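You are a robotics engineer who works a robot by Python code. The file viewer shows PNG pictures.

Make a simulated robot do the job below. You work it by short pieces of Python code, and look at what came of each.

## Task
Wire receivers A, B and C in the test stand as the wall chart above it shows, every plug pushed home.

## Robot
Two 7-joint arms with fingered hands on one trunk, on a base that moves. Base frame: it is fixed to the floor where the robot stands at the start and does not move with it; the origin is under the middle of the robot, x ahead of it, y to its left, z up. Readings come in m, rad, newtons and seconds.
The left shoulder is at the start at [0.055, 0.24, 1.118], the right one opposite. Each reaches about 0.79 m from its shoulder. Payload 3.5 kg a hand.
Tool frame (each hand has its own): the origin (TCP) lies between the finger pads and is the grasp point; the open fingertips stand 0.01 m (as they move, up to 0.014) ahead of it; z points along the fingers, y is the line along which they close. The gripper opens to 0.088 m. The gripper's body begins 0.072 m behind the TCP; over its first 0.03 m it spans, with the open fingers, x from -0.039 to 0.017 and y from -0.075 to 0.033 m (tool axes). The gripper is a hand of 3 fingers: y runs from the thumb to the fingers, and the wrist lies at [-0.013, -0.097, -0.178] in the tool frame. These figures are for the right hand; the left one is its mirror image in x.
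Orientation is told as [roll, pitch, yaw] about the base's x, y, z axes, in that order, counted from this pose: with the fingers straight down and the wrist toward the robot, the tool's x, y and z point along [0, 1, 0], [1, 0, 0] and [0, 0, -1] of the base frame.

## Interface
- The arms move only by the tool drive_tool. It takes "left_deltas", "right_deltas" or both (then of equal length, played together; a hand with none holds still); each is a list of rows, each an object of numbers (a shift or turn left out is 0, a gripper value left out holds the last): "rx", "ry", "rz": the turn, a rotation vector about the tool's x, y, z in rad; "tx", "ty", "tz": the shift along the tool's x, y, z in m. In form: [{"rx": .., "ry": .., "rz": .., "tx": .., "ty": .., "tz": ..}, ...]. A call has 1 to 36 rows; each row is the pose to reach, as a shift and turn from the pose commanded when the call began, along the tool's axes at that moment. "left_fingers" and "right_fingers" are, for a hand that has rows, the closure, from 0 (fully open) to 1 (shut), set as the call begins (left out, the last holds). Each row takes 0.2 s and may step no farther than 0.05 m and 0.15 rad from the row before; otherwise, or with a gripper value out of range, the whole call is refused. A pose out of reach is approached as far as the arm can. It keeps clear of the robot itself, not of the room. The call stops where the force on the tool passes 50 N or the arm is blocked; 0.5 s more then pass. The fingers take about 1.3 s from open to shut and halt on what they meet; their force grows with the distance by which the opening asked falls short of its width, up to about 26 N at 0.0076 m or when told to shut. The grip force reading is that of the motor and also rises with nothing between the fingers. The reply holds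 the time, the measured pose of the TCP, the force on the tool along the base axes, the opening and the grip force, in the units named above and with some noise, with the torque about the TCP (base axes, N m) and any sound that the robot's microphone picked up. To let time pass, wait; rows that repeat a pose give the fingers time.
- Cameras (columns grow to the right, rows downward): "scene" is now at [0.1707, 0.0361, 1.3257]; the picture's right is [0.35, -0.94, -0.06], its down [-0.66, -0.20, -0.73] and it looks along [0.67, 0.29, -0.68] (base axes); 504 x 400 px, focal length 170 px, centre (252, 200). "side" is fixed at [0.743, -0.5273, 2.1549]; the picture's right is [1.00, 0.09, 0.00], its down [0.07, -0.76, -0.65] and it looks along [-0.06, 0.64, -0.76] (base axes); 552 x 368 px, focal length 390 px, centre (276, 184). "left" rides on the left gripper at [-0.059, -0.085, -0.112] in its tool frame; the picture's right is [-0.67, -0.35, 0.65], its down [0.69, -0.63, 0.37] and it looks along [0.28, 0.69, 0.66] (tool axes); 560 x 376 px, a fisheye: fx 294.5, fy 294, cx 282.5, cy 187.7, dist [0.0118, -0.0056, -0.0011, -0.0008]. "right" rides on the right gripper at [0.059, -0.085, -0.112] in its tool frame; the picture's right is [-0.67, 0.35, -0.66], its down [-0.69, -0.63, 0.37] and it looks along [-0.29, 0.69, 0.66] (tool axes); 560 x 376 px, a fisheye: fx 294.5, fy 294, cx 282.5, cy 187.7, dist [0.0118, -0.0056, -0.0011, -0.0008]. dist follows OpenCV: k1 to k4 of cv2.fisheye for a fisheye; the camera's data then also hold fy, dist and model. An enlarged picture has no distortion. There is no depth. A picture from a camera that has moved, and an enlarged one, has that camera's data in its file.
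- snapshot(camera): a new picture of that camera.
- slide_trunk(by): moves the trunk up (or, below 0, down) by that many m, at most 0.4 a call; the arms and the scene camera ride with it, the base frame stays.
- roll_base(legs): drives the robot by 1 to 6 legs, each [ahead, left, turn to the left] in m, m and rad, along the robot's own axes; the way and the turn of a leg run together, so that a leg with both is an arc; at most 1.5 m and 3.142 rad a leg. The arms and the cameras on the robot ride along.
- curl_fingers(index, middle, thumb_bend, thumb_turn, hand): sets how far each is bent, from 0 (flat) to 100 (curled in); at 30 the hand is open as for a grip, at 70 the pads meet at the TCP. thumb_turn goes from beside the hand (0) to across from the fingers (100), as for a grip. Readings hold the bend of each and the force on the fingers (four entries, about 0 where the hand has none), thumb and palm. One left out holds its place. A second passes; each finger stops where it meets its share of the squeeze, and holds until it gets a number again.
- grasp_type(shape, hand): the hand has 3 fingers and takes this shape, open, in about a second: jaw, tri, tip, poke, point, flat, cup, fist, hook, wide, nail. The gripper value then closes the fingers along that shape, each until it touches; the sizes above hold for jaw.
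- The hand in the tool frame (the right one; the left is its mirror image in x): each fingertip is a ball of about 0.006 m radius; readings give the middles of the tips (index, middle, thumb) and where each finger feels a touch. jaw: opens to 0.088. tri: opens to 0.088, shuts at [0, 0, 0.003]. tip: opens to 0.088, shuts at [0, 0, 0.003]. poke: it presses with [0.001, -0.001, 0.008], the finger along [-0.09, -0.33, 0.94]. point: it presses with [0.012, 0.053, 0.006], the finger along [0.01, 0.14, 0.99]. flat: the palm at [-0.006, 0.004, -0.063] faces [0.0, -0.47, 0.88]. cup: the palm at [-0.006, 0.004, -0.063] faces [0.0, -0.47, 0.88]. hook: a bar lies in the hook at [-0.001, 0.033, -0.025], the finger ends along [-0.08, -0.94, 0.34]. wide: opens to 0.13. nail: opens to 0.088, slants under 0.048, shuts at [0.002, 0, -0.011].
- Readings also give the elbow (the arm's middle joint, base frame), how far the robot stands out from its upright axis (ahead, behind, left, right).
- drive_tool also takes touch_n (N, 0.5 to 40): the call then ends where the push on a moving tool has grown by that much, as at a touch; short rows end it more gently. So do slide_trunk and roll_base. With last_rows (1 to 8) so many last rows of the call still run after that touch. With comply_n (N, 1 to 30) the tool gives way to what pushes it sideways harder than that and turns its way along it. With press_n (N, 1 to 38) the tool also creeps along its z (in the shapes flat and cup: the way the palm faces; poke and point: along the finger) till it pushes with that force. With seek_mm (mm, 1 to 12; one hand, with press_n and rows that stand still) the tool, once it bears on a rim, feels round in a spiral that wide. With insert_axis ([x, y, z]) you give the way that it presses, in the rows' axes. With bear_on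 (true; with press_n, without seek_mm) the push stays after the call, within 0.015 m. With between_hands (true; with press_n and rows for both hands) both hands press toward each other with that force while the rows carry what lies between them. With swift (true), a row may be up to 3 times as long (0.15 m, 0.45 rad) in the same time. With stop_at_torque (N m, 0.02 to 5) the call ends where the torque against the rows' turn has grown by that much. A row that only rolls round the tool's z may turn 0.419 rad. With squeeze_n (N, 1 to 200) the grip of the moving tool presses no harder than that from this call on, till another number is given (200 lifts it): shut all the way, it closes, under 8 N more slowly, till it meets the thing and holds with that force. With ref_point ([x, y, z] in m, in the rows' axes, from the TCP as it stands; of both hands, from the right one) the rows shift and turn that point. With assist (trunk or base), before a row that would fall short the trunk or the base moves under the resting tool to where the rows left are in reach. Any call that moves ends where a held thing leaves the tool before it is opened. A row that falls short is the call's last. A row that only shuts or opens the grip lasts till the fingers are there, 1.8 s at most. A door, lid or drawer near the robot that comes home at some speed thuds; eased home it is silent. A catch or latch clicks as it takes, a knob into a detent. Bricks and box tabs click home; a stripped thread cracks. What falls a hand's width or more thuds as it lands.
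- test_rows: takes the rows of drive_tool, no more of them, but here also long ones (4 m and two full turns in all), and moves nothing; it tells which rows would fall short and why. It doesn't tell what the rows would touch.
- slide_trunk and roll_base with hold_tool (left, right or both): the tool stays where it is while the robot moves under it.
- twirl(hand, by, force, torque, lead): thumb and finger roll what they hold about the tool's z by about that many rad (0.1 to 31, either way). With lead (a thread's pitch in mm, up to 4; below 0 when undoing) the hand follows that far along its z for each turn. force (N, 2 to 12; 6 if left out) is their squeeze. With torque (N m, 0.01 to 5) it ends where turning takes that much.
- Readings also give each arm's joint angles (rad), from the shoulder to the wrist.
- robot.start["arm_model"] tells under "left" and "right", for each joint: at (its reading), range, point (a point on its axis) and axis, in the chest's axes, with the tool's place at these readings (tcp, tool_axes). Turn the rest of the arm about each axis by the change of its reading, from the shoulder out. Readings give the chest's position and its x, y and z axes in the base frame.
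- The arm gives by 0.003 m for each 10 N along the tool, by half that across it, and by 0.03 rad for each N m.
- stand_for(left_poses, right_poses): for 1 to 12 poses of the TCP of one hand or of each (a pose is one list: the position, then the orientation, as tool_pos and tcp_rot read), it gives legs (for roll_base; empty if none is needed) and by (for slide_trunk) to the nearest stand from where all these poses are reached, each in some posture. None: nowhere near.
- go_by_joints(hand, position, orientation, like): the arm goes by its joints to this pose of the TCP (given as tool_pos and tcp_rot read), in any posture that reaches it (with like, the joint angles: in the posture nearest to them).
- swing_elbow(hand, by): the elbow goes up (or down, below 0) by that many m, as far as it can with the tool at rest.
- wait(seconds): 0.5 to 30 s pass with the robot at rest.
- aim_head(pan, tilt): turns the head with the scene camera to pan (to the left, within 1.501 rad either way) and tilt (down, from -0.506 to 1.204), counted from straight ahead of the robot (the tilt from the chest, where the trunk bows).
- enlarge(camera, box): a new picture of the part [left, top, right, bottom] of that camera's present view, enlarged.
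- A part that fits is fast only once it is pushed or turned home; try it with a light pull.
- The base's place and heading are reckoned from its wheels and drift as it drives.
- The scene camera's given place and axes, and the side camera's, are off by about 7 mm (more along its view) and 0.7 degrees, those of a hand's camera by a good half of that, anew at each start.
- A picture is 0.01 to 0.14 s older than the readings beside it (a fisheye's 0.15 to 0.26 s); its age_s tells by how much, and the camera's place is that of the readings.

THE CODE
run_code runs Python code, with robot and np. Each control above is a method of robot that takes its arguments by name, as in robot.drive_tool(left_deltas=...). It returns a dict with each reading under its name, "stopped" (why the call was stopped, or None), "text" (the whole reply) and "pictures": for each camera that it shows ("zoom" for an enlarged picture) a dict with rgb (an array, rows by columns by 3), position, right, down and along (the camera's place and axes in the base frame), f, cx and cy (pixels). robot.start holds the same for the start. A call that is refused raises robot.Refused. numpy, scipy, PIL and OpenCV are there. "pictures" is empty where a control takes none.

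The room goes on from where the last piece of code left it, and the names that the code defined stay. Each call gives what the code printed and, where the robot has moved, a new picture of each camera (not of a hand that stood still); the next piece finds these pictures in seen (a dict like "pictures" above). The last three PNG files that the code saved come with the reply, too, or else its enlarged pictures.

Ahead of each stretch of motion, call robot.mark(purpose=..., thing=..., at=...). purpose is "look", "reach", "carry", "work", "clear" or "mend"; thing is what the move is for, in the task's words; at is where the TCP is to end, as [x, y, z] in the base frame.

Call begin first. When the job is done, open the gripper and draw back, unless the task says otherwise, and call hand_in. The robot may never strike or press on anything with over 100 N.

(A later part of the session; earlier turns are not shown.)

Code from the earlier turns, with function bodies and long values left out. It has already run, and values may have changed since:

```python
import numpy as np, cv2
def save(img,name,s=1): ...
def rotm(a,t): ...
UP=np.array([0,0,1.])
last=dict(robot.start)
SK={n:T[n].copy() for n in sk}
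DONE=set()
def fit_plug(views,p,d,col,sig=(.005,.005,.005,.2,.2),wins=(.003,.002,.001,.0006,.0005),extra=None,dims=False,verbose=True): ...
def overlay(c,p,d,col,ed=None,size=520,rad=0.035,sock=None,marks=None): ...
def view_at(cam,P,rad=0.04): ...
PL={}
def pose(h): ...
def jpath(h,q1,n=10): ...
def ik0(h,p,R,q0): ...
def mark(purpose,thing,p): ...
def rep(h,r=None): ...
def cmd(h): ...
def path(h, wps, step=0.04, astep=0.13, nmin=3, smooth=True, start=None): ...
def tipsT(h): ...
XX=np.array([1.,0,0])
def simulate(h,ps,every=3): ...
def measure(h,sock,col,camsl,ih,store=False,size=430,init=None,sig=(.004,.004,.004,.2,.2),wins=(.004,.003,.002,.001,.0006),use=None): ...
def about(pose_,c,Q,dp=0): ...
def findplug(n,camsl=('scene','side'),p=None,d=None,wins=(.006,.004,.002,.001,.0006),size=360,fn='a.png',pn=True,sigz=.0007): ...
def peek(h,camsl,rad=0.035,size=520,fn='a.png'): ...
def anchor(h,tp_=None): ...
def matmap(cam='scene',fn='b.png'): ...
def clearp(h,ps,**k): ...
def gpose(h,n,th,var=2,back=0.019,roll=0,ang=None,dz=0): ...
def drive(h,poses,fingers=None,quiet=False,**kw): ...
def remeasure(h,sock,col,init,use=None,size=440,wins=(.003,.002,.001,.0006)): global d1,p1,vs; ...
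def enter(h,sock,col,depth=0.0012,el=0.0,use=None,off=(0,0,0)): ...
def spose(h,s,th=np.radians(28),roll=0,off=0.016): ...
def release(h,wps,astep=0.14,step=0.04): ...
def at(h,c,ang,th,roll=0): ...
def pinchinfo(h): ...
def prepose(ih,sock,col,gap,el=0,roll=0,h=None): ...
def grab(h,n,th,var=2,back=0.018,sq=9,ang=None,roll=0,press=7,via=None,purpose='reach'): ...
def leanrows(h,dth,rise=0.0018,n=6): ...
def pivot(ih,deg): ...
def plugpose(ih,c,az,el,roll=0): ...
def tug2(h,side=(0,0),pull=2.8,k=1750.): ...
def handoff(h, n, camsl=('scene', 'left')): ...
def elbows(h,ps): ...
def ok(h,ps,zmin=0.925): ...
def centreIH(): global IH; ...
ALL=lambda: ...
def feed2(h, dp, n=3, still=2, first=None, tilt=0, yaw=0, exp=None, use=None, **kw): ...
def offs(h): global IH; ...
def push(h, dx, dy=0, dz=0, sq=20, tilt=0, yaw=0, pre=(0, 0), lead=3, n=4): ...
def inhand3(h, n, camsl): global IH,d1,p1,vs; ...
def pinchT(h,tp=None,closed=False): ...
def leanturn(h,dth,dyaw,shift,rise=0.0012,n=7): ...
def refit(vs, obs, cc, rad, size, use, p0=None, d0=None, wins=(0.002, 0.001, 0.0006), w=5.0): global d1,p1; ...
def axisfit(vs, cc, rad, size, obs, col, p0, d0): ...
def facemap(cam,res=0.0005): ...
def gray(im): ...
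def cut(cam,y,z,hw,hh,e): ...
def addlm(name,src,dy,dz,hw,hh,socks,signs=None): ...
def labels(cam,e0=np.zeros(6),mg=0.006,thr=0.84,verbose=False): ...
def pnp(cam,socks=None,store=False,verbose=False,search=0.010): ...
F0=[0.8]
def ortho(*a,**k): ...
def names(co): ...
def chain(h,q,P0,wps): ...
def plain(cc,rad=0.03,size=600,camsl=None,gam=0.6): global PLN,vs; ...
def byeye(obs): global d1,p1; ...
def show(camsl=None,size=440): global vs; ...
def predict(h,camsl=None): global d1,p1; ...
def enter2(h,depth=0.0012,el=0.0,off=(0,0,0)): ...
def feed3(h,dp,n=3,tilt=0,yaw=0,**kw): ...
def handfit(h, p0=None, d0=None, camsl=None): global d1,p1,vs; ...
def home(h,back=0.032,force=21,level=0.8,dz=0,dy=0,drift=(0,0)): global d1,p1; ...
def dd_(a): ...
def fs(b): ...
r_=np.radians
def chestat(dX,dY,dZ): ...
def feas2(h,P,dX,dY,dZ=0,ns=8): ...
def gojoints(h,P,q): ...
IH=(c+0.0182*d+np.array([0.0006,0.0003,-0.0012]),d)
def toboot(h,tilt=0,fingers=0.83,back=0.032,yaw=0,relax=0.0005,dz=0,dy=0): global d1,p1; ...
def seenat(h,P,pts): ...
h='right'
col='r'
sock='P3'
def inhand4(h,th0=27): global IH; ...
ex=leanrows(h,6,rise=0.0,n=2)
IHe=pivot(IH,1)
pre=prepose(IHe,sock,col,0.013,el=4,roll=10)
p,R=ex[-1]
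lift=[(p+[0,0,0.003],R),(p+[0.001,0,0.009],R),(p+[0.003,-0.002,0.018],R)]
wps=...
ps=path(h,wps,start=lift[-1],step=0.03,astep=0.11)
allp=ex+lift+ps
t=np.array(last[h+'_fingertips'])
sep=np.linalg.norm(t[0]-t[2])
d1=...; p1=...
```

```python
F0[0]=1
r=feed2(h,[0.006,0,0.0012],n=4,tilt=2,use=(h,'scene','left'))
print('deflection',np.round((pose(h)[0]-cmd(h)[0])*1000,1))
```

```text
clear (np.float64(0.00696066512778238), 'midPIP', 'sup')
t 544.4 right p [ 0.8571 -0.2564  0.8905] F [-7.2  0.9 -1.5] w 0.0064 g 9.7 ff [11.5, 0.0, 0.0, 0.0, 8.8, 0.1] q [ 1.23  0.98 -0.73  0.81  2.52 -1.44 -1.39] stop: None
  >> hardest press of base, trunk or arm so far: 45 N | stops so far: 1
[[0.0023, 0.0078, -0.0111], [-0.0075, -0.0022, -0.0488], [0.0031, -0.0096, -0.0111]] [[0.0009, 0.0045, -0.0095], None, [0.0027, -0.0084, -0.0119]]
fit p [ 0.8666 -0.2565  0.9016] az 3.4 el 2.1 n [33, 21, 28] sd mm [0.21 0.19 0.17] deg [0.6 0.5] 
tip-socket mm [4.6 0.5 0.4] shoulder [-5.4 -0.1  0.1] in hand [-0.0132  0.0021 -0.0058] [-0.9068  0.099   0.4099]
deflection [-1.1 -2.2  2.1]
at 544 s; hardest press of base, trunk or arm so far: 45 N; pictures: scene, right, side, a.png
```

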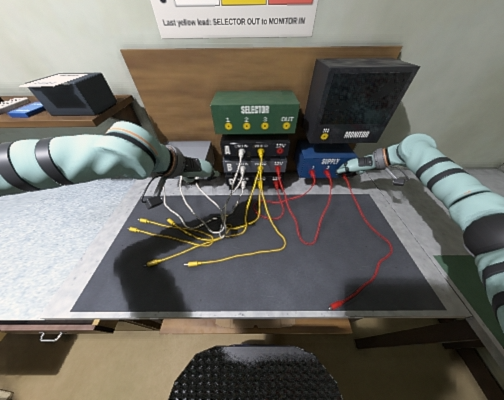

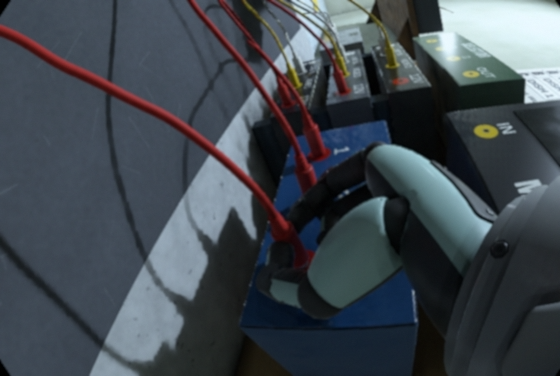

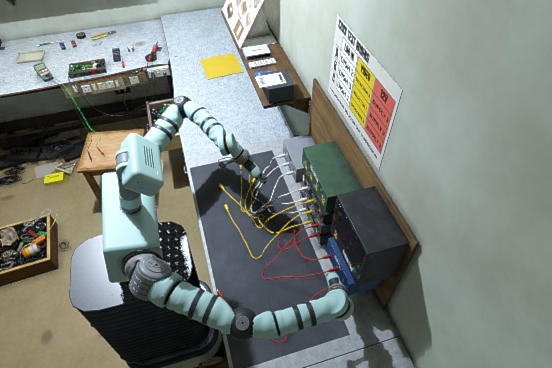

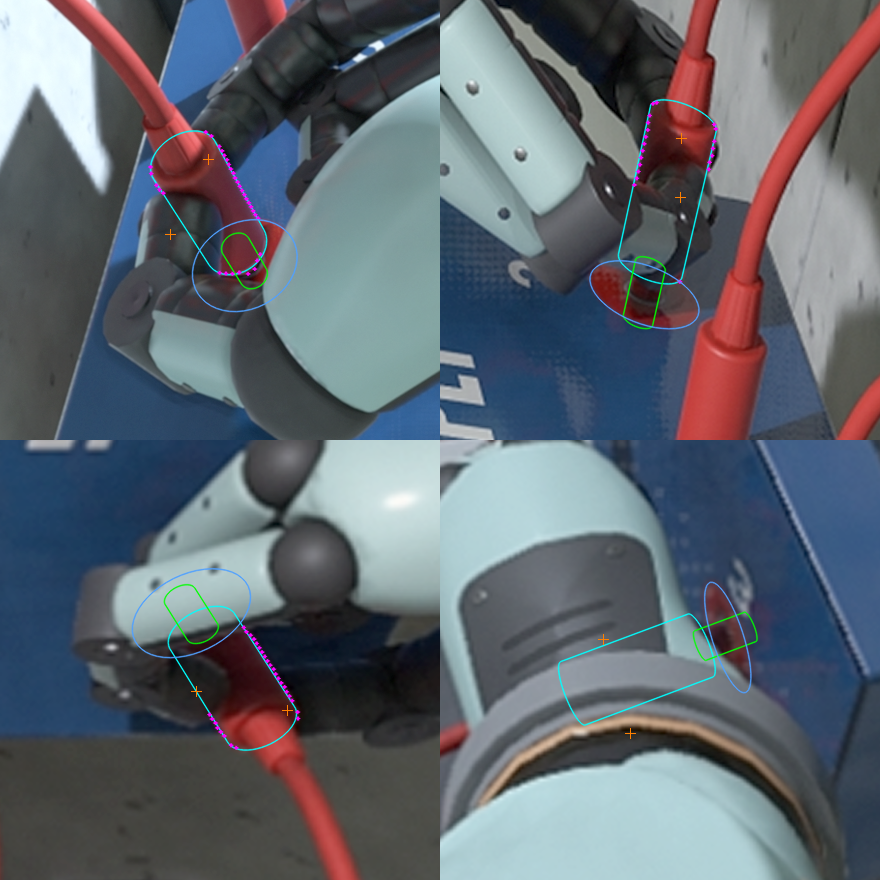

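```python
toboot(h,tilt=3,fingers=0.83,back=0.0315)
remeasure(h,sock,col,(p1,d1),(h,'scene','left'))
```

```text
move [-19.8  -0.4   1.1]
clearance 8.8 mm idxPIP-P2 row 0/7
t 546.8 right p [ 0.8378 -0.256   0.8914] F [-0.1  0.3 -0.1] w 0.0148 g 0.0 ff [0.0, 0.0, 0.0, 0.0, 0.0, 0.0] q [ 1.11  1.09 -0.69  1.04  2.48 -1.31 -1.39] stop: None
  >> hardest press of base, trunk or arm so far: 45 N | stops so far: 1
fit p [ 0.8665 -0.2563  0.9012] az 1.0 el 5.3 n [21, 38, 3] sd mm [0.17 0.28 0.13] deg [0.9 0.5] 
tip-socket mm [4.5 0.3 0.6] shoulder [-5.5  0.2 -0.3] in hand [-0.0299  0.0023  0.0051] [-0.9154  0.0665  0.3969]
at 547 s; hardest press of base, trunk or arm so far: 45 N; pictures: scene, right, side, a.png
```

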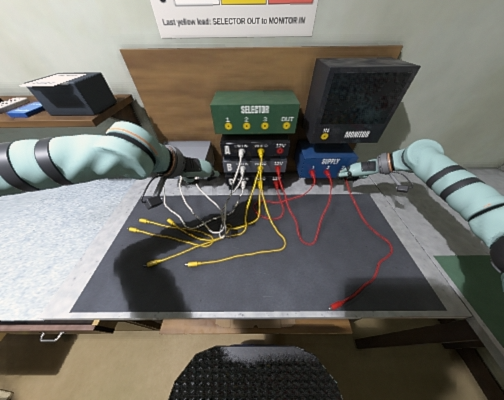

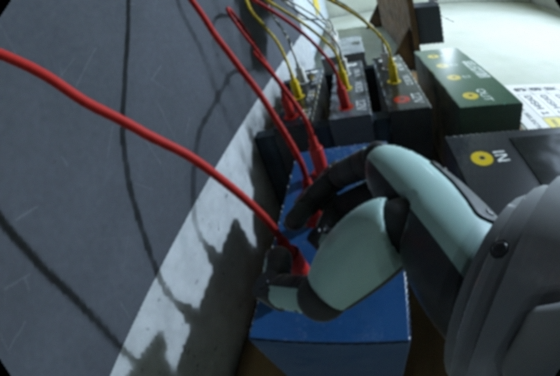

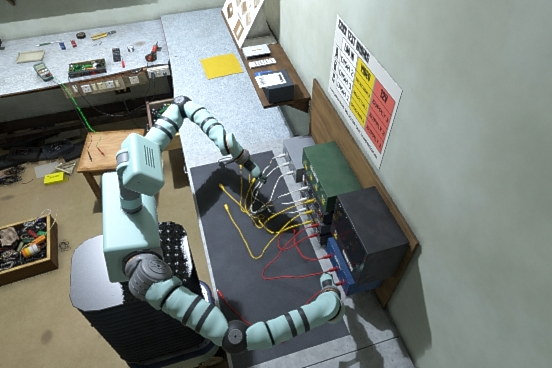

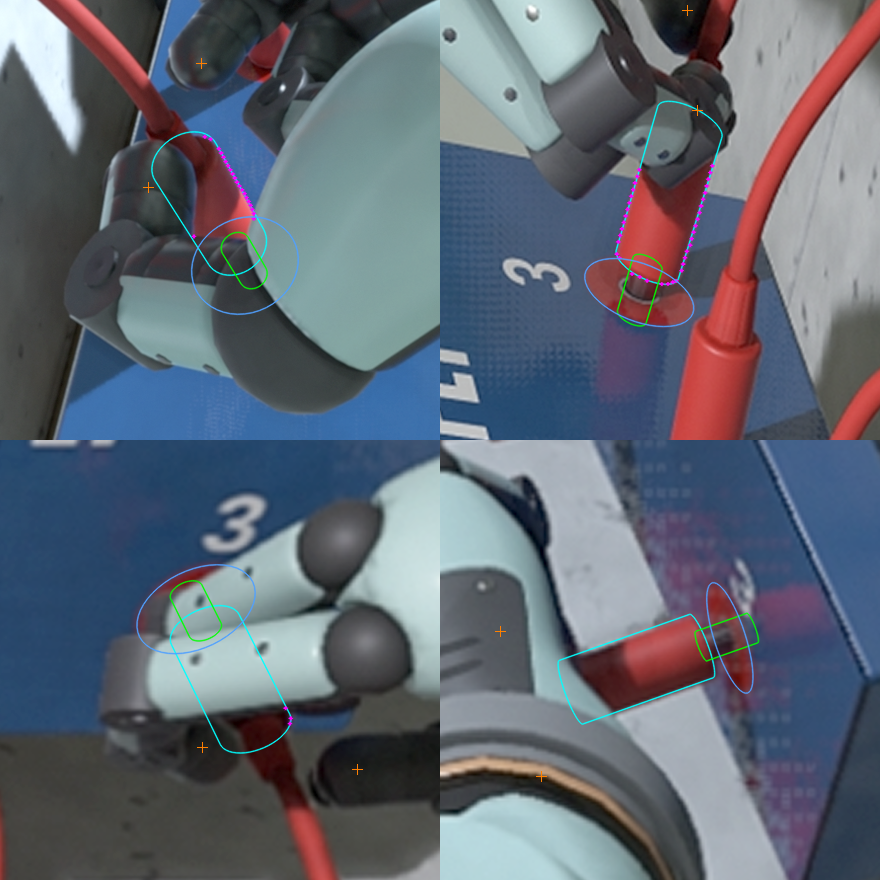

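```python
r=home(h,force=16)
```

```text
centre [ 3.2  0.7 -1.8] push 15.1 level [0.  0.5 2.4]
t 548.1 right p [ 0.8407 -0.2558  0.8892] F [-0.5  0.2  0.2] w 0.002 g 4.6 ff [5.9, 0.0, 0.1, 0.0, 5.6, 0.0] q [ 1.11  1.07 -0.68  1.02  2.48 -1.31 -1.4 ] stop: None
  >> hardest press of base, trunk or arm so far: 45 N | stops so far: 1
[[ 0.0029  0.0049 -0.0094]
 [ 0.0025 -0.0096 -0.012 ]] [[0.0019, 0.0009, -0.0076], None, [0.002, -0.0045, -0.0104]]
clearance 9.8 mm midPIP-sup row 5/7
t 549.6 right p [ 0.8496 -0.2542  0.893 ] F [-24.3   3.6  -2.3] w 0.0032 g 7.8 ff [28.4, 0.1, 0.1, 0.0, 12.0, 0.0] q [ 1.16  1.02 -0.69  0.92  2.48 -1.36 -1.42] stop: None
  >> heard: snap | hardest press of base, trunk or arm so far: 45 N | stops so far: 1
[[0.0028, 0.0057, -0.0109], [-0.0076, -0.0012, -0.049], [0.0031, -0.0109, -0.0116]] [[-0.0002, 0.0009, -0.0076], None, [0.0024, -0.0058, -0.011]]
tip-socket mm [9.7 0.  0. ] az 0.0 el 0.0
at 550 s; hardest press of base, trunk or arm so far: 45 N; pictures: scene, right, side, a.png
```

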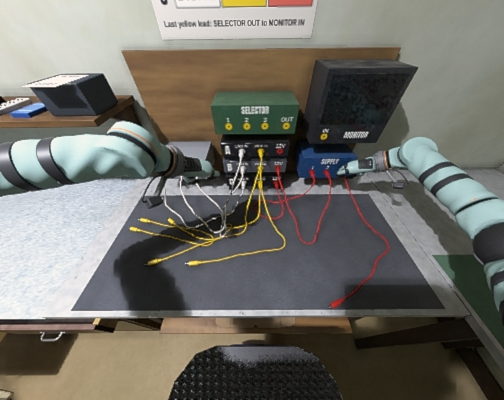

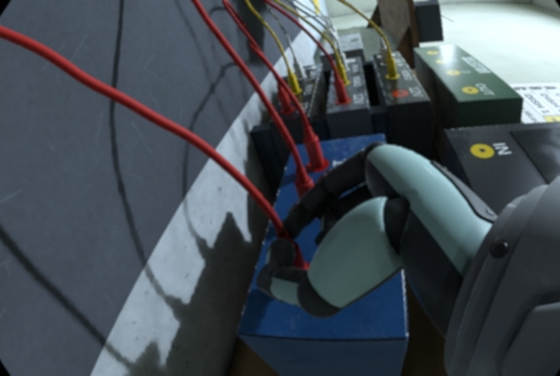

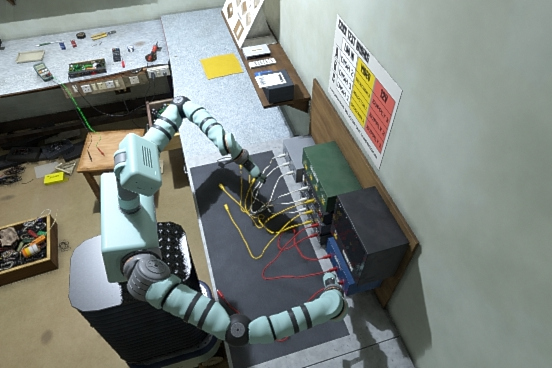

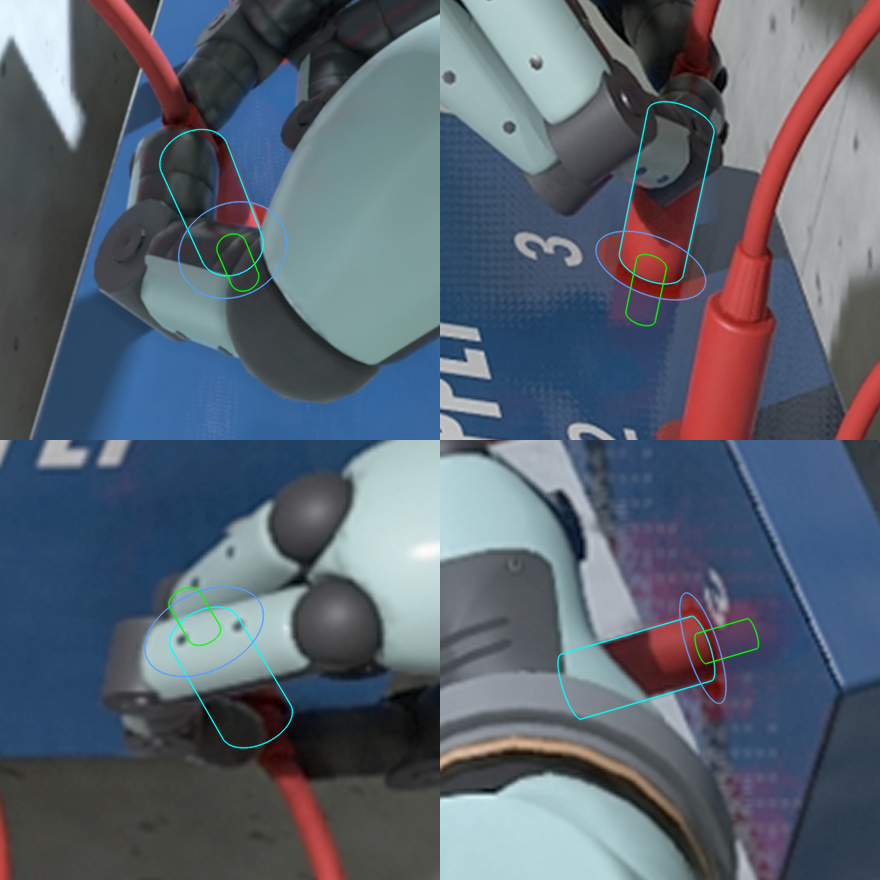

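```python
print(h, sock, last['time'], sorted(DONE)); rep(h)
if abs(last['time']-549.6)<0.3:
    F=tug2(h,(0,-0.0004),pull=2.5,k=2150.);print(F);print(last[h+'_fingertips'])
show()
im=matmap()
```

```text
right P3 549.6 ['AL', 'AV', 'BL', 'BP', 'BV', 'CL', 'CP', 'CV', 'D1', 'D2', 'D3', 'P1', 'P2']
t 549.6 right p [ 0.8496 -0.2542  0.893 ] F [-24.3   3.6  -2.3] w 0.0032 g 7.8 ff [28.4, 0.1, 0.1, 0.0, 12.0, 0.0] q [ 1.16  1.02 -0.69  0.92  2.48 -1.36 -1.42] stop: None
t 551.1 right p [ 0.8451 -0.2557  0.8918] F [ 3.6 -0.5  0.7] w 0.0 g 8.1 ff [5.4, 0.0, 0.0, 0.1, 6.5, 0.0] q [ 1.13  1.06 -0.68  1.    2.47 -1.32 -1.4 ] stop: None
  >> hardest press of base, trunk or arm so far: 45 N | stops so far: 1
[ 3.6064 -0.4939  0.7   ]
[[0.0051, 0.0047, -0.0101], [-0.0073, -0.0014, -0.0486], [0.0002, -0.009, -0.0114]]
tip-socket mm [9.7 0.  0. ] az 0.0 el 0.0
at 551 s; hardest press of base, trunk or arm so far: 45 N; pictures: scene, right, side, a.png, b.png
```

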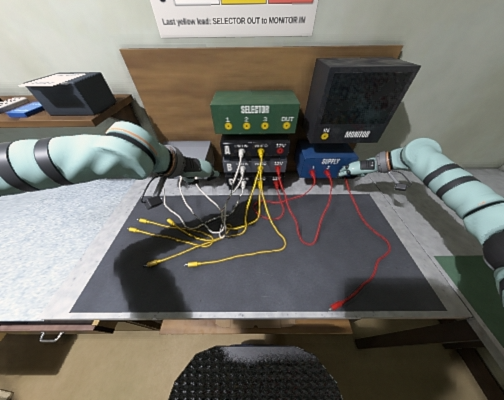

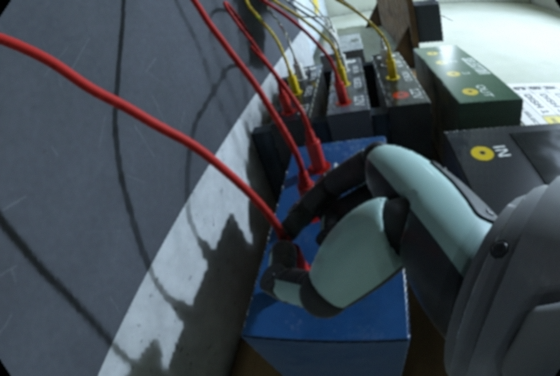

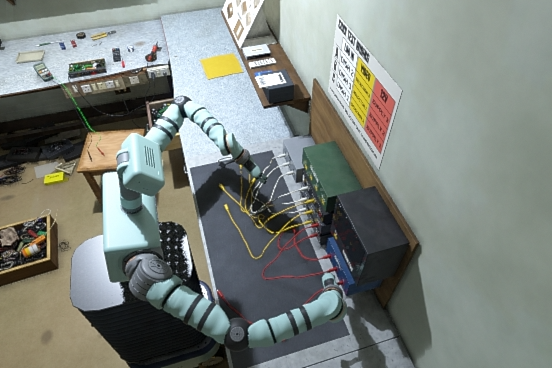

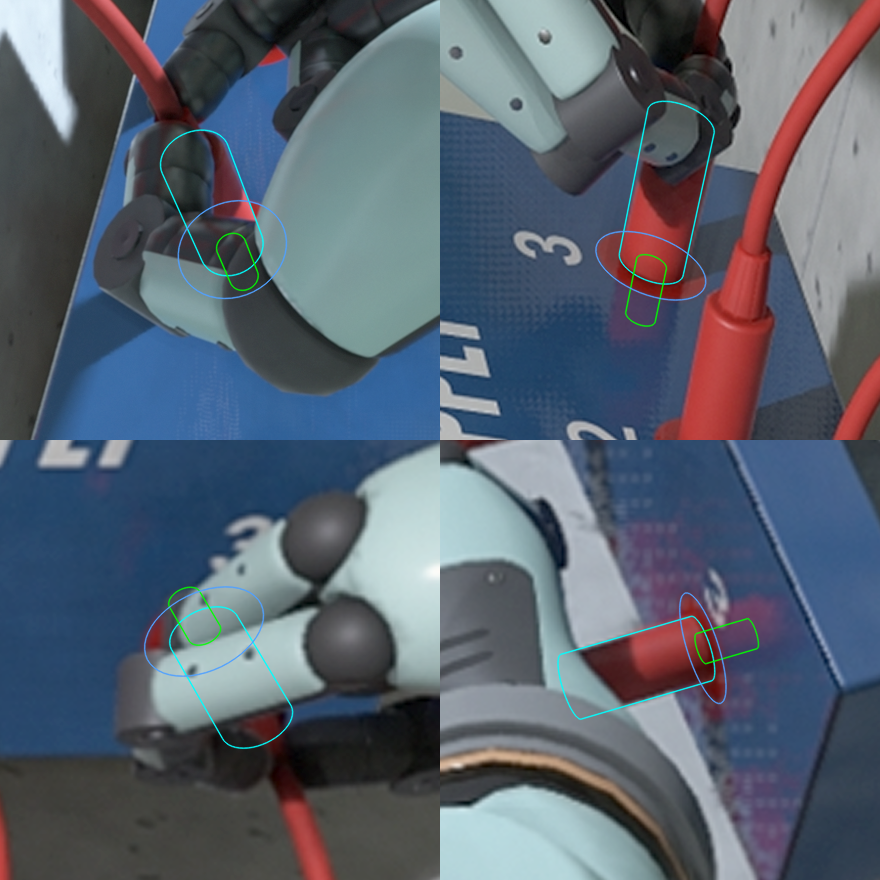

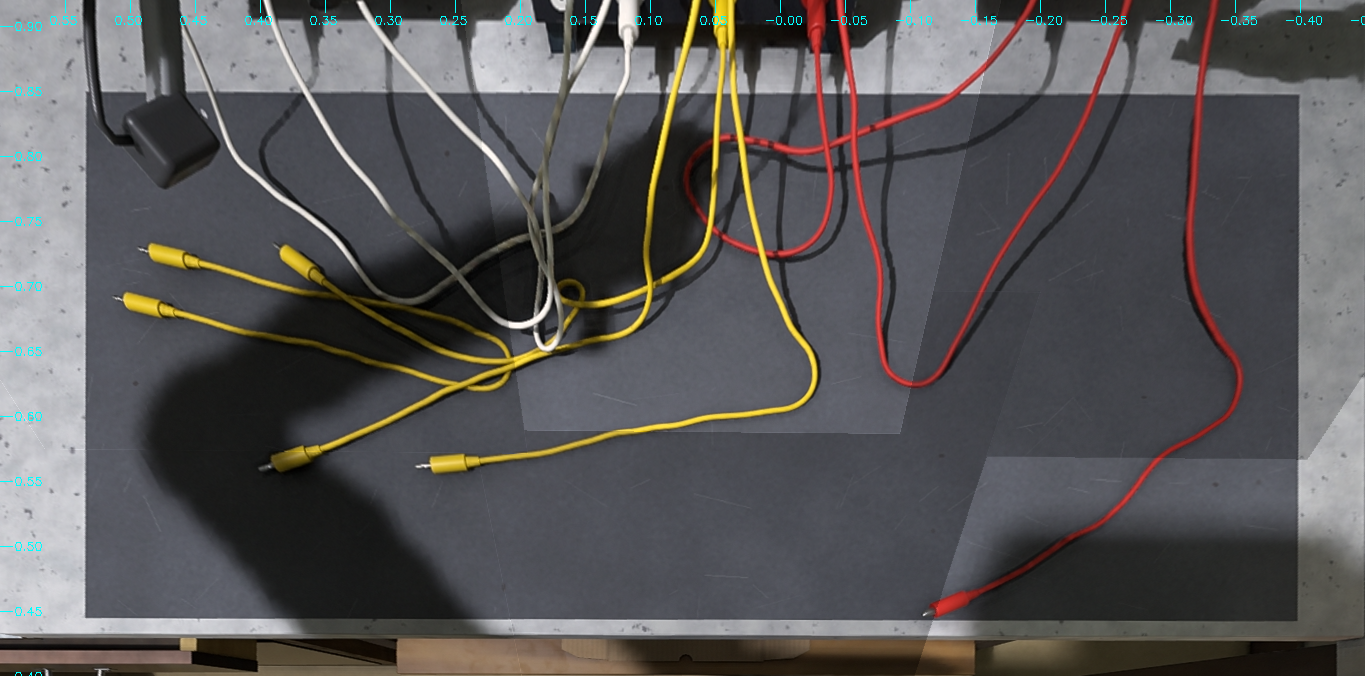

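```python
DONE.add('P3');n_='r2a'
im=findplug(n_,('scene',),p=(0.4505,-0.119),d=dd_(116),fn='a.png')
ar=np.degrees(np.arctan2(PL[n_][1][1],PL[n_][1][0]))
for ang,th,dz in((ar,2,0.04),(ar,2,0),(ar-10,2,0.04),(ar-10,2,0),(ar,38,0),(ar-10,38,0),(ar-30,38,0)):
    P=gpose(h,n_,r_(th),ang=r_(ang),dz=dz);b=feas2(h,P,0,0);print(round(ang),th,dz,{k:(None if v is None else (np.round(v[0],2),round(v[1],2),round(v[2],3))) for k,v in b.items()})
```

```text
fit p [ 0.4504 -0.1164  0.8073] az 112.7 el -0.0 n [52] sd mm [0.16 0.3  0.68] deg [0.4 0.6] 
113 2 0.04 {-1: (array([ 1.45,  1.12, -1.46,  2.3 ,  2.57, -1.97, -1.45]), np.float64(0.21), np.float64(1.088)), 1: (array([ 1.36,  1.11, -1.36,  2.3 , -1.93,  2.07,  0.37]), np.float64(0.21), np.float64(1.07))}
113 2 0 {-1: (array([ 1.33,  1.07, -1.45,  2.25,  2.45, -1.97, -1.46]), np.float64(0.27), np.float64(1.053)), 1: (array([ 1.58,  1.06, -1.75,  2.25, -1.78,  1.7 ,  0.46]), np.float64(0.27), np.float64(1.104))}
103 2 0.04 {-1: (array([ 1.37,  1.16, -1.37,  2.29,  2.58, -1.93, -1.36]), np.float64(0.22), np.float64(1.078)), 1: (array([ 1.26,  1.14, -1.25,  2.29, -1.9 ,  2.04,  0.49]), np.float64(0.22), np.float64(1.056))}
103 2 0 {-1: (array([ 1.24,  1.11, -1.36,  2.24,  2.45, -1.93, -1.39]), np.float64(0.28), np.float64(1.045)), 1: (array([ 1.19,  1.1 , -1.31,  2.23, -1.99,  1.99,  0.48]), np.float64(0.28), np.float64(1.034))}
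113 38 0 {-1: (array([ 0.91,  1.2 , -1.04,  2.08,  2.69, -1.97, -2.12]), np.float64(0.17), np.float64(1.011)), 1: (array([ 0.96,  1.22, -1.11,  2.09, -1.7 ,  1.92, -0.27]), np.float64(0.43), np.float64(1.022))}
103 38 0 {-1: (array([ 0.75,  1.22, -0.87,  2.11,  2.65, -1.91, -2.05]), np.float64(0.21), np.float64(0.999)), 1: (array([ 0.81,  1.26, -0.96,  2.11, -1.66,  1.84, -0.13]), np.float64(0.4), np.float64(1.013))}
83 38 0 {-1: (array([ 0.43,  1.23, -0.55,  2.18,  2.53, -1.73, -1.93]), np.float64(0.33), np.float64(0.979)), 1: (array([ 0.51,  1.3 , -0.68,  2.19, -1.58,  1.62,  0.15]), np.float64(0.33), np.float64(1.002))}
at 551 s; hardest press of base, trunk or arm so far: 45 N; pictures: a.png
```

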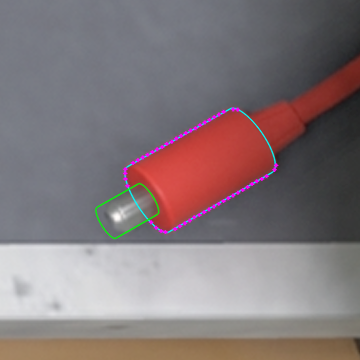

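```python
ANG=r_(ar-2)
pg,Rg=gpose(h,n_,r_(2),back=0.0185,ang=ANG);hov=(pg+[0,0,0.04],Rg)
qh,e_,m_=ik0(h,*hov,[1.45,1.12,-1.46,2.3,2.57,-1.95,-1.45]);print(qh,m_)
p,R=cmd(h);wp=at(h,[0.76,-0.25,0.965],r_(12),r_(26),r_(5))
ps=release(h,[wp]);clearp(h,ps[2:],gap=0.018,skip=('P3',));assert ok(h,ps)
mark('clear','red lead plug in SUPPLY 3',wp[0])
r=drive(h,ps,fingers=0.815,squeeze_n=200)
plain(SK['P3']-XX*0.015,rad=0.05,camsl=('scene','left','side'),size=450);import shutil;shutil.copy('a.png','c.png')
jpath(h,qh,6)
sock='AP'
mark('reach','red lead plug',pg)
r=gojoints(h,hov,qh)
e,im=handoff(h,n_,('scene',));save(im,'a.png');print(last[h+'_fingertips'])
peek(h,('scene','side'),rad=0.04,size=500,fn='b.png')
```

```text
[ 1.4503  1.1267 -1.4605  2.2993  2.5693 -1.9457 -1.4424] 0.21396947695798074
clearance 20.6 mm idxDIP-P2 row 0/5
elbow lowest [ 0.482 -0.372  1.03 ] row 0 end [ 0.44 -0.41  1.07] ikerr 0.000
t 554.4 right p [ 0.765  -0.2494  0.9577] F [-0.2 -0.4  0. ] w 0.0166 g 0.0 ff [0.1, 0.1, 0.0, 0.0, 0.0, 0.1] q [ 1.1   1.28 -0.64  1.33  2.62 -1.56 -1.25] stop: None
  >> hardest press of base, trunk or arm so far: 45 N | stops so far: 1
['scene', 'left', 'side']
   [ 0.76 -0.25  0.96] wrist [ 0.72 -0.37  1.11] elbow [ 0.44 -0.41  1.07]
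   [ 0.72 -0.2   0.93] wrist [ 0.72 -0.31  1.1 ] elbow [ 0.45 -0.41  1.07]
   [ 0.68 -0.15  0.9 ] wrist [ 0.7  -0.24  1.08] elbow [ 0.46 -0.4   1.07]
   [ 0.62 -0.13  0.88] wrist [ 0.68 -0.19  1.06] elbow [ 0.47 -0.39  1.08]
   [ 0.57 -0.12  0.86] wrist [ 0.64 -0.14  1.04] elbow [ 0.48 -0.38  1.08]
   [ 0.51 -0.12  0.84] wrist [ 0.59 -0.11  1.03] elbow [ 0.49 -0.37  1.08]
   [ 0.45 -0.13  0.84] wrist [ 0.54 -0.09  1.01] elbow [ 0.5  -0.36  1.09]
t 556.3 right p [ 0.4582 -0.1312  0.8372] F [-0.4  0.7 -0.2] w 0.0166 g 0.1 ff [0.1, 0.1, 0.0, 0.0, 0.1, 0.1] q [ 1.44  1.14 -1.45  2.3   2.57 -1.95 -1.44] stop: None
None
fit p [ 0.4503 -0.1165  0.8073] az 112.9 el 0.0 n [52] sd mm [0.16 0.31 0.68] deg [0.4 0.6] 
fit p [ 0.4508 -0.1201  0.8072] az 113.2 el -0.1 n [54] sd mm [0.16 0.15 0.01] deg [0.7 0.6] 
true-reading mm [-0.5  3.6  0.1] deg -0.3 reading-cmd [1.8 0.7 1.4]
[[0.002, 0.0134, -0.0101], [-0.0069, -0.0039, -0.0389], [0.0022, -0.0148, -0.011]]
at 556 s; hardest press of base, trunk or arm so far: 45 N; pictures: scene, right, side, c.png, a.png, b.png
```

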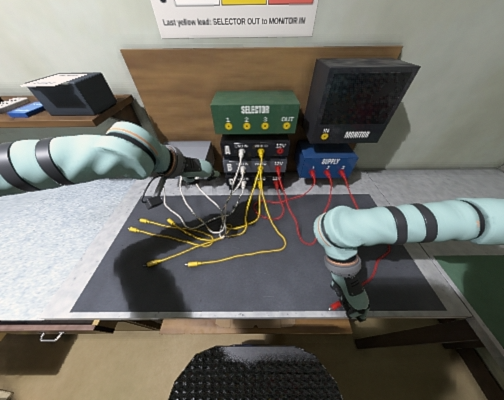

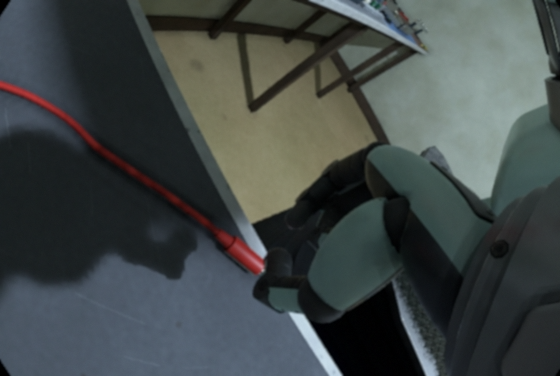

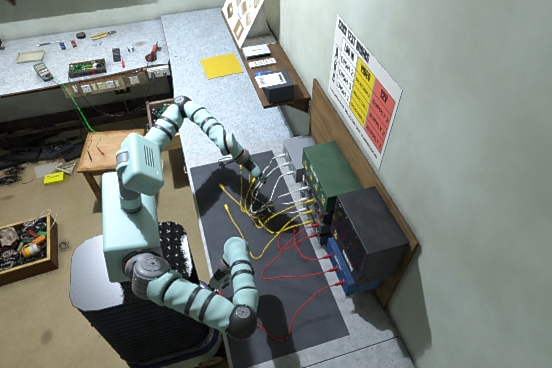

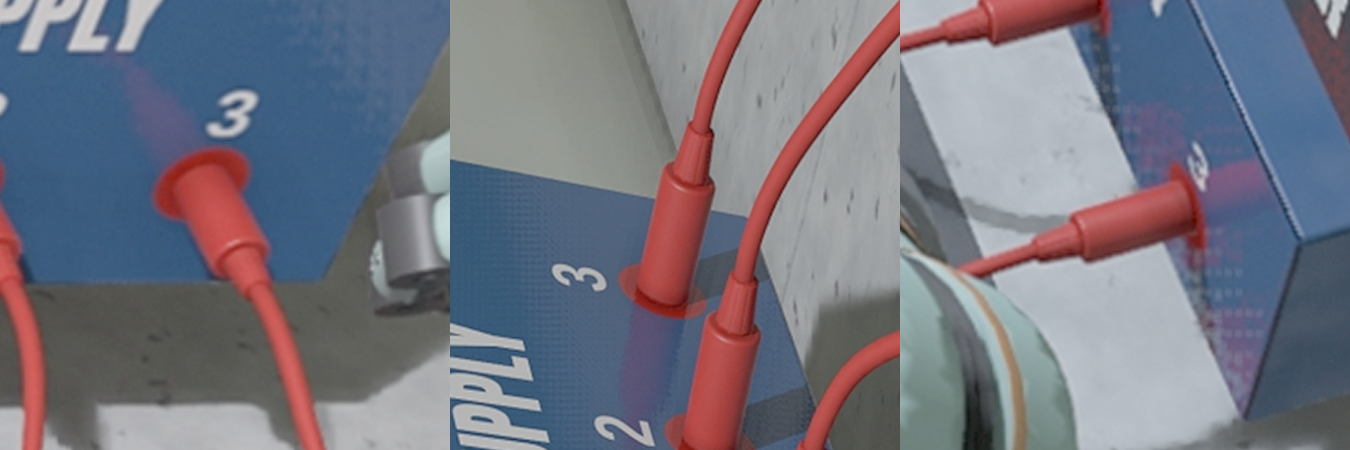

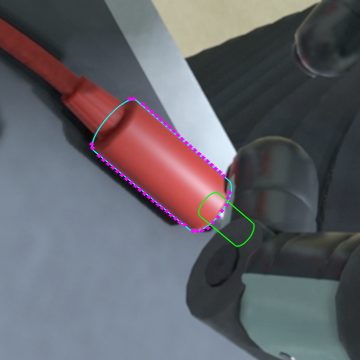

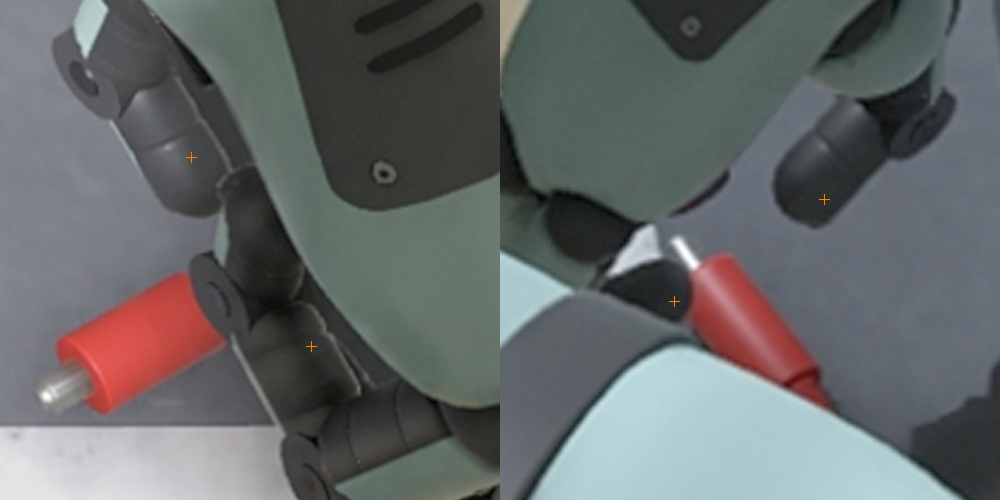

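```python
pt,Rt=pose(h);anchor(h,(pt+[-0.0014,0.0036,0],Rt))
sep=grab(h,n_,r_(2),back=0.0188,ang=ANG,sq=6,press=3)
inhand3(h,n_,('scene','side'));pinchinfo(h)
```

```text
elbow lowest [ 0.495 -0.362  1.058] row 4 end [ 0.5  -0.36  1.06] ikerr 0.000
  >> hardest press of base, trunk or arm so far: 45 N | stops so far: 1
t 558.4 right p [ 0.4548 -0.1344  0.7955] F [ 0.2 -0.5  2.8] w 0.017 g 0.1 ff [2.3, 0.0, 0.0, 0.1, 0.0, 0.1] q [ 1.33  1.1  -1.47  2.26  2.43 -1.93 -1.48] stop: None
t 560.0 right p [ 0.4547 -0.1346  0.7953] F [-0.3 -1.2  4.5] w 0.0091 g 5.8 ff [8.5, 0.0, 0.0, 0.0, 4.1, 0.1] q [ 1.33  1.09 -1.47  2.26  2.43 -1.93 -1.48] stop: None
  >> hardest press of base, trunk or arm so far: 45 N | stops so far: 1
[[ 0.0031  0.0093 -0.0115]
 [ 0.0024 -0.0118 -0.0122]] [[0.0035, 0.0095, -0.0093], None, [0.0034, -0.0069, -0.0121]]
tip separation 21.1
fit p [ 0.4485 -0.1185  0.8069] az 115.5 el 2.0 n [24, 33] sd mm [0.15 0.19 0.98] deg [0.7 4.3] 
fit p [ 0.4482 -0.1206  0.8063] az 115.4 el 2.2 n [11] sd mm [1.04 0.53 1.  ] deg [1.7 1.7] 
IH (array([-0.0158,  0.001 , -0.0105]), array([-0.997 ,  0.0771, -0.0055]))
pinch 18.7 mm behind shoulder; axis-pinch [0.1 0.8 1.4] theta -0.3 yaw 4.4
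at 560 s; hardest press of base, trunk or arm so far: 45 N; pictures: scene, right, side, a.png
```

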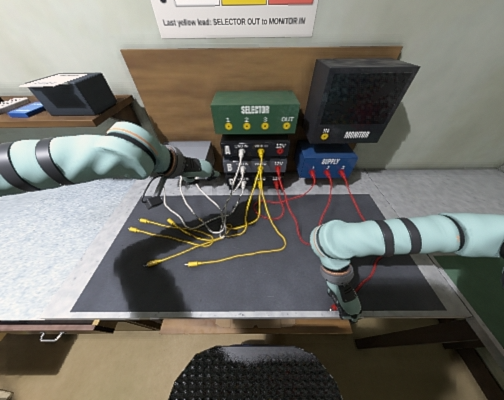

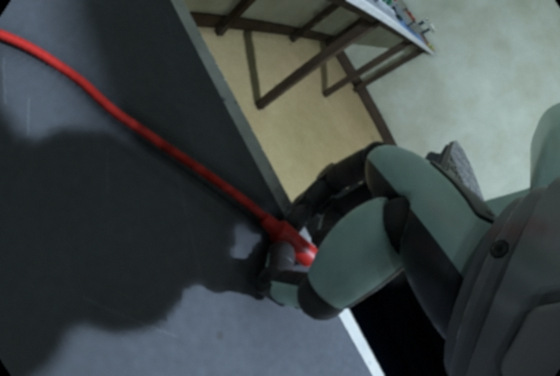

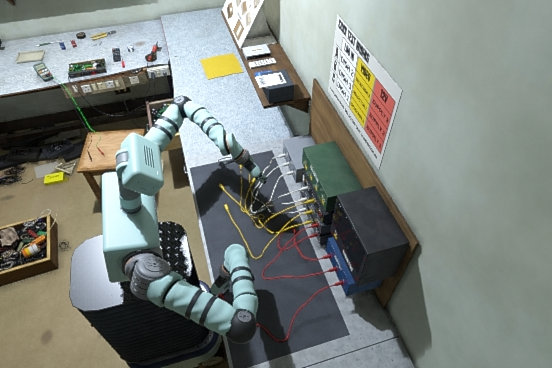

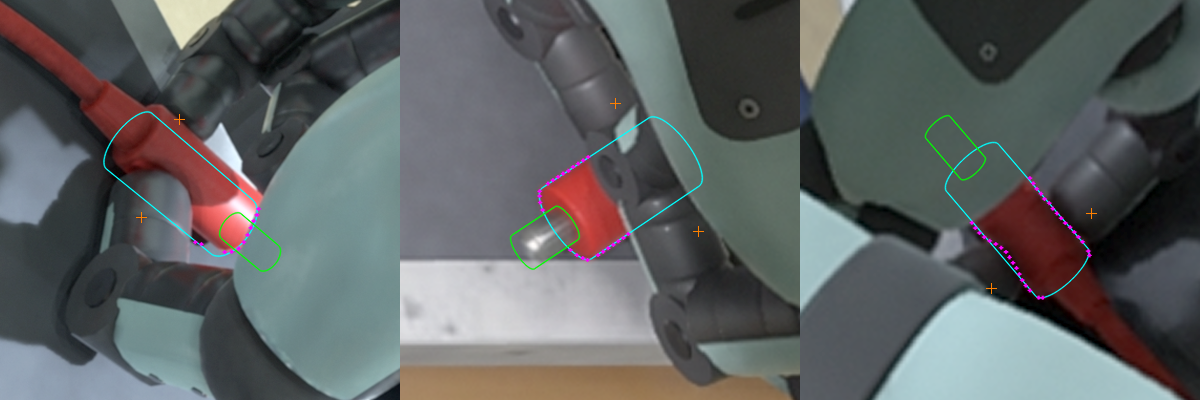

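```python
d=np.array([-0.997,0.06,0.02]);IH=(np.array([-0.0157,0.0,-0.0122]),d/np.linalg.norm(d))
ps=leanturn(h,41,-14,(0.005,0.0),rise=0.0014,n=8);simulate(h,ps,every=2);clearp(h,ps,gap=0.012)
assert ok(h,ps,zmin=0.94)
mark('carry','red lead plug to receiver A 12V',spose(h,sock)[0])
r=drive(h,ps+[ps[-1]]);print(last[h+'_fingertips'],last.get(h+'_touch'))
inhand4(h,28)
```

```text
[ 0.455 -0.134  0.794] [ 1.3   1.11 -1.44  2.23  2.44 -1.91 -1.55] 0.0 [ 0.49 -0.37  1.06]
    [ 0.456 -0.133  0.796] [ 1.19  1.2  -1.33  2.19  2.5  -1.83 -1.77] 0.0 [ 0.46 -0.4   1.05]
    [ 0.458 -0.132  0.798] [ 1.06  1.28 -1.22  2.13  2.59 -1.74 -2.03] 0.0 [ 0.43 -0.42  1.05]
    [ 0.46  -0.131  0.8  ] [ 0.95  1.33 -1.15  2.07  2.69 -1.69 -2.26] 0.0 [ 0.41 -0.43  1.04]
    [ 0.461 -0.131  0.8  ] [ 0.91  1.34 -1.13  2.05  2.73 -1.68 -2.33] 0.0 [ 0.4  -0.43  1.04]
min margin 0.14
clearance 11.9 mm idxPIP-mat row 7/8
elbow lowest [ 0.402 -0.431  1.041] row 7 end [ 0.4  -0.43  1.04] ikerr 0.000
t 562.3 right p [ 0.4613 -0.1314  0.8006] F [-0.4 -0.1  3.6] w 0.0074 g 5.7 ff [6.1, 0.0, 0.0, 0.1, 5.1, 0.1] q [ 0.9   1.35 -1.12  2.06  2.73 -1.68 -2.34] stop: None
  >> hardest press of base, trunk or arm so far: 45 N | stops so far: 1
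[[0.0031, 0.0093, -0.0115], [-0.0074, -0.0013, -0.0495], [0.0025, -0.0113, -0.0127]] [[0.0032, 0.0056, -0.0083], None, [0.0031, -0.0069, -0.0096]]
fit p [ 0.4606 -0.1248  0.8122] az 99.6 el 13.0 n [34] sd mm [0.8  0.94 0.21] deg [1.7 1.2] 
pinch 17.7 mm behind shoulder; axis-pinch [-0.3  0.6 -0.6] theta 30.0 yaw 2.4
at 562 s; hardest press of base, trunk or arm so far: 45 N; pictures: scene, right, side, a.png
```

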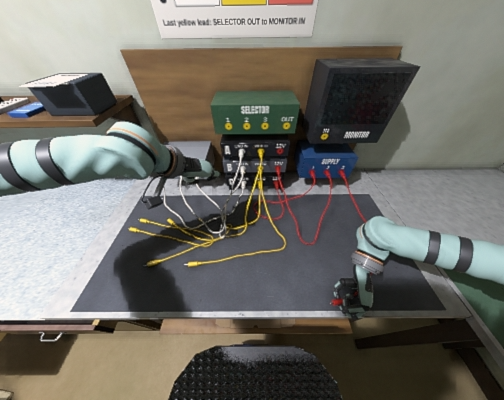

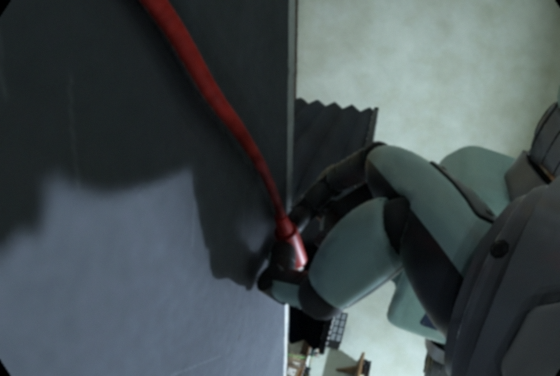

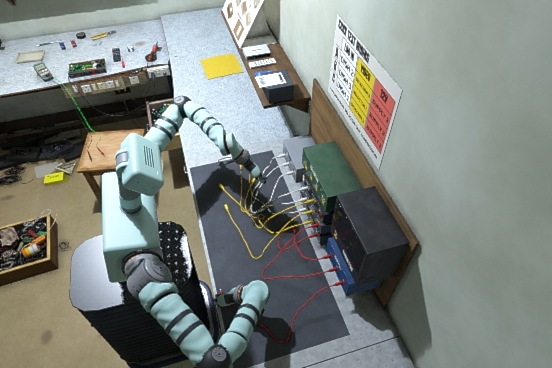

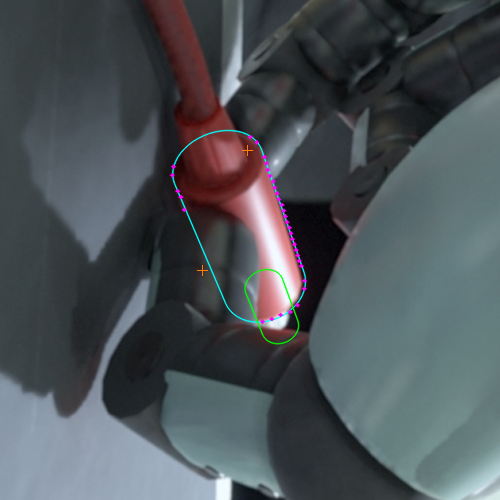

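```python
IHe=pivot(IH,6)
pre=prepose(IHe,sock,col,0.013,el=3,roll=5)
p,R=cmd(h)
lift=[(p+[0,0,0.003],R),(p+[0.001,0,0.009],R),about((p+[0.004,0,0.017],R),p,rotm(UP,r_(-3)),np.zeros(3))]
wps=[plugpose(IHe,[0.485,-0.115,0.86],70,8),plugpose(IHe,[0.565,-0.09,0.935],35,5,2),plugpose(IHe,[0.69,-0.042,0.993],8,3,5),plugpose(IHe,[0.785,-0.0175,0.996],0,3,5),pre]
ps=path(h,wps,start=lift[-1],step=0.03,astep=0.11)
allp=lift+ps;print(len(allp));simulate(h,allp,every=4);clearp(h,ps,gap=0.012);assert ok(h,allp)
r=drive(h,lift,squeeze_n=9);t=np.array(last[h+'_fingertips']);sep=np.linalg.norm(t[0]-t[2]);print(sep,last.get(h+'_touch'))
if sep>0.017 and min(last[h+'_finger forces'][0],last[h+'_finger forces'][4])>3:
    r=drive(h,ps+[ps[-1]],squeeze_n=10);print(last[h+'_fingertips'],last.get(h+'_touch'))
    p1,d1,vs=measure(h,sock,col,ALL(),IHe,use=(h,'scene','left'))
```

```text
25
    [ 0.461 -0.131  0.803] [ 0.91  1.34 -1.13  2.06  2.73 -1.68 -2.32] 0.0 [ 0.4  -0.43  1.04]
    [ 0.47  -0.129  0.826] [ 0.91  1.43 -1.08  2.14  2.72 -1.53 -2.23] 0.0 [ 0.39 -0.44  1.06]
    [ 0.491 -0.12   0.857] [ 0.95  1.56 -1.03  2.29  2.59 -1.2  -1.92] 0.0 [ 0.37 -0.45  1.1 ]
    [ 0.544 -0.1    0.911] [ 1.09  1.6  -0.99  2.32  2.5  -0.94 -1.51] 0.0 [ 0.37 -0.45  1.12]
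    [ 0.633 -0.062  0.96 ] [ 1.37  1.43 -1.07  2.17  2.19 -0.83 -0.88] 0.0 [ 0.43 -0.42  1.13]
    [ 0.74  -0.026  0.984] [ 1.58  1.17 -1.18  1.83  1.98 -0.86 -0.53] 0.0 [ 0.5  -0.36  1.13]
    [ 0.839 -0.015  0.98 ] [ 1.61  0.9  -1.16  1.33  2.11 -0.97 -0.75] 0.0 [ 0.54 -0.3   1.11]
min margin 0.1
clearance 15.9 mm idxPIP-AV row 21/22
elbow lowest [ 0.402 -0.432  1.042] row 0 end [ 0.54 -0.3   1.11] ikerr 0.000
t 563.9 right p [ 0.4646 -0.1313  0.8171] F [ 0.3 -0.1 -0.3] w 0.0059 g 9.2 ff [7.5, 0.1, 0.1, 0.0, 7.5, 0.0] q [ 0.91  1.39 -1.1   2.09  2.77 -1.66 -2.31] stop: None
  >> hardest press of base, trunk or arm so far: 45 N | stops so far: 1
0.018851525137240224 [[0.0025, 0.0055, -0.0084], None, [0.0025, -0.007, -0.0112]]
t 569.4 right p [ 0.8413 -0.0173  0.9784] F [0.1 0.8 0.8] w 0.0045 g 10.2 ff [8.5, 0.0, 0.0, 0.0, 8.6, 0.0] q [ 1.6   0.92 -1.15  1.35  2.12 -0.98 -0.75] stop: None
  >> hardest press of base, trunk or arm so far: 45 N | stops so far: 1
[[0.0029, 0.0065, -0.0112], [-0.0061, -0.0018, -0.0502], [0.0031, -0.01, -0.0115]] [[0.0027, 0.0037, -0.0106], None, [0.0029, -0.0064, -0.0111]]
fit p [ 0.8506 -0.0181  0.9895] az -2.6 el 4.9 n [35, 32, 53] sd mm [0.21 0.12 0.12] deg [0.5 0.5] 
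tip-socket mm [-11.5  -2.1  -0.9] shoulder [-21.4  -1.7  -1.8] in hand [-0.0133  0.0005 -0.0058] [-0.9299 -0.0017  0.3677]
at 569 s; hardest press of base, trunk or arm so far: 45 N; pictures: scene, right, side, a.png
```

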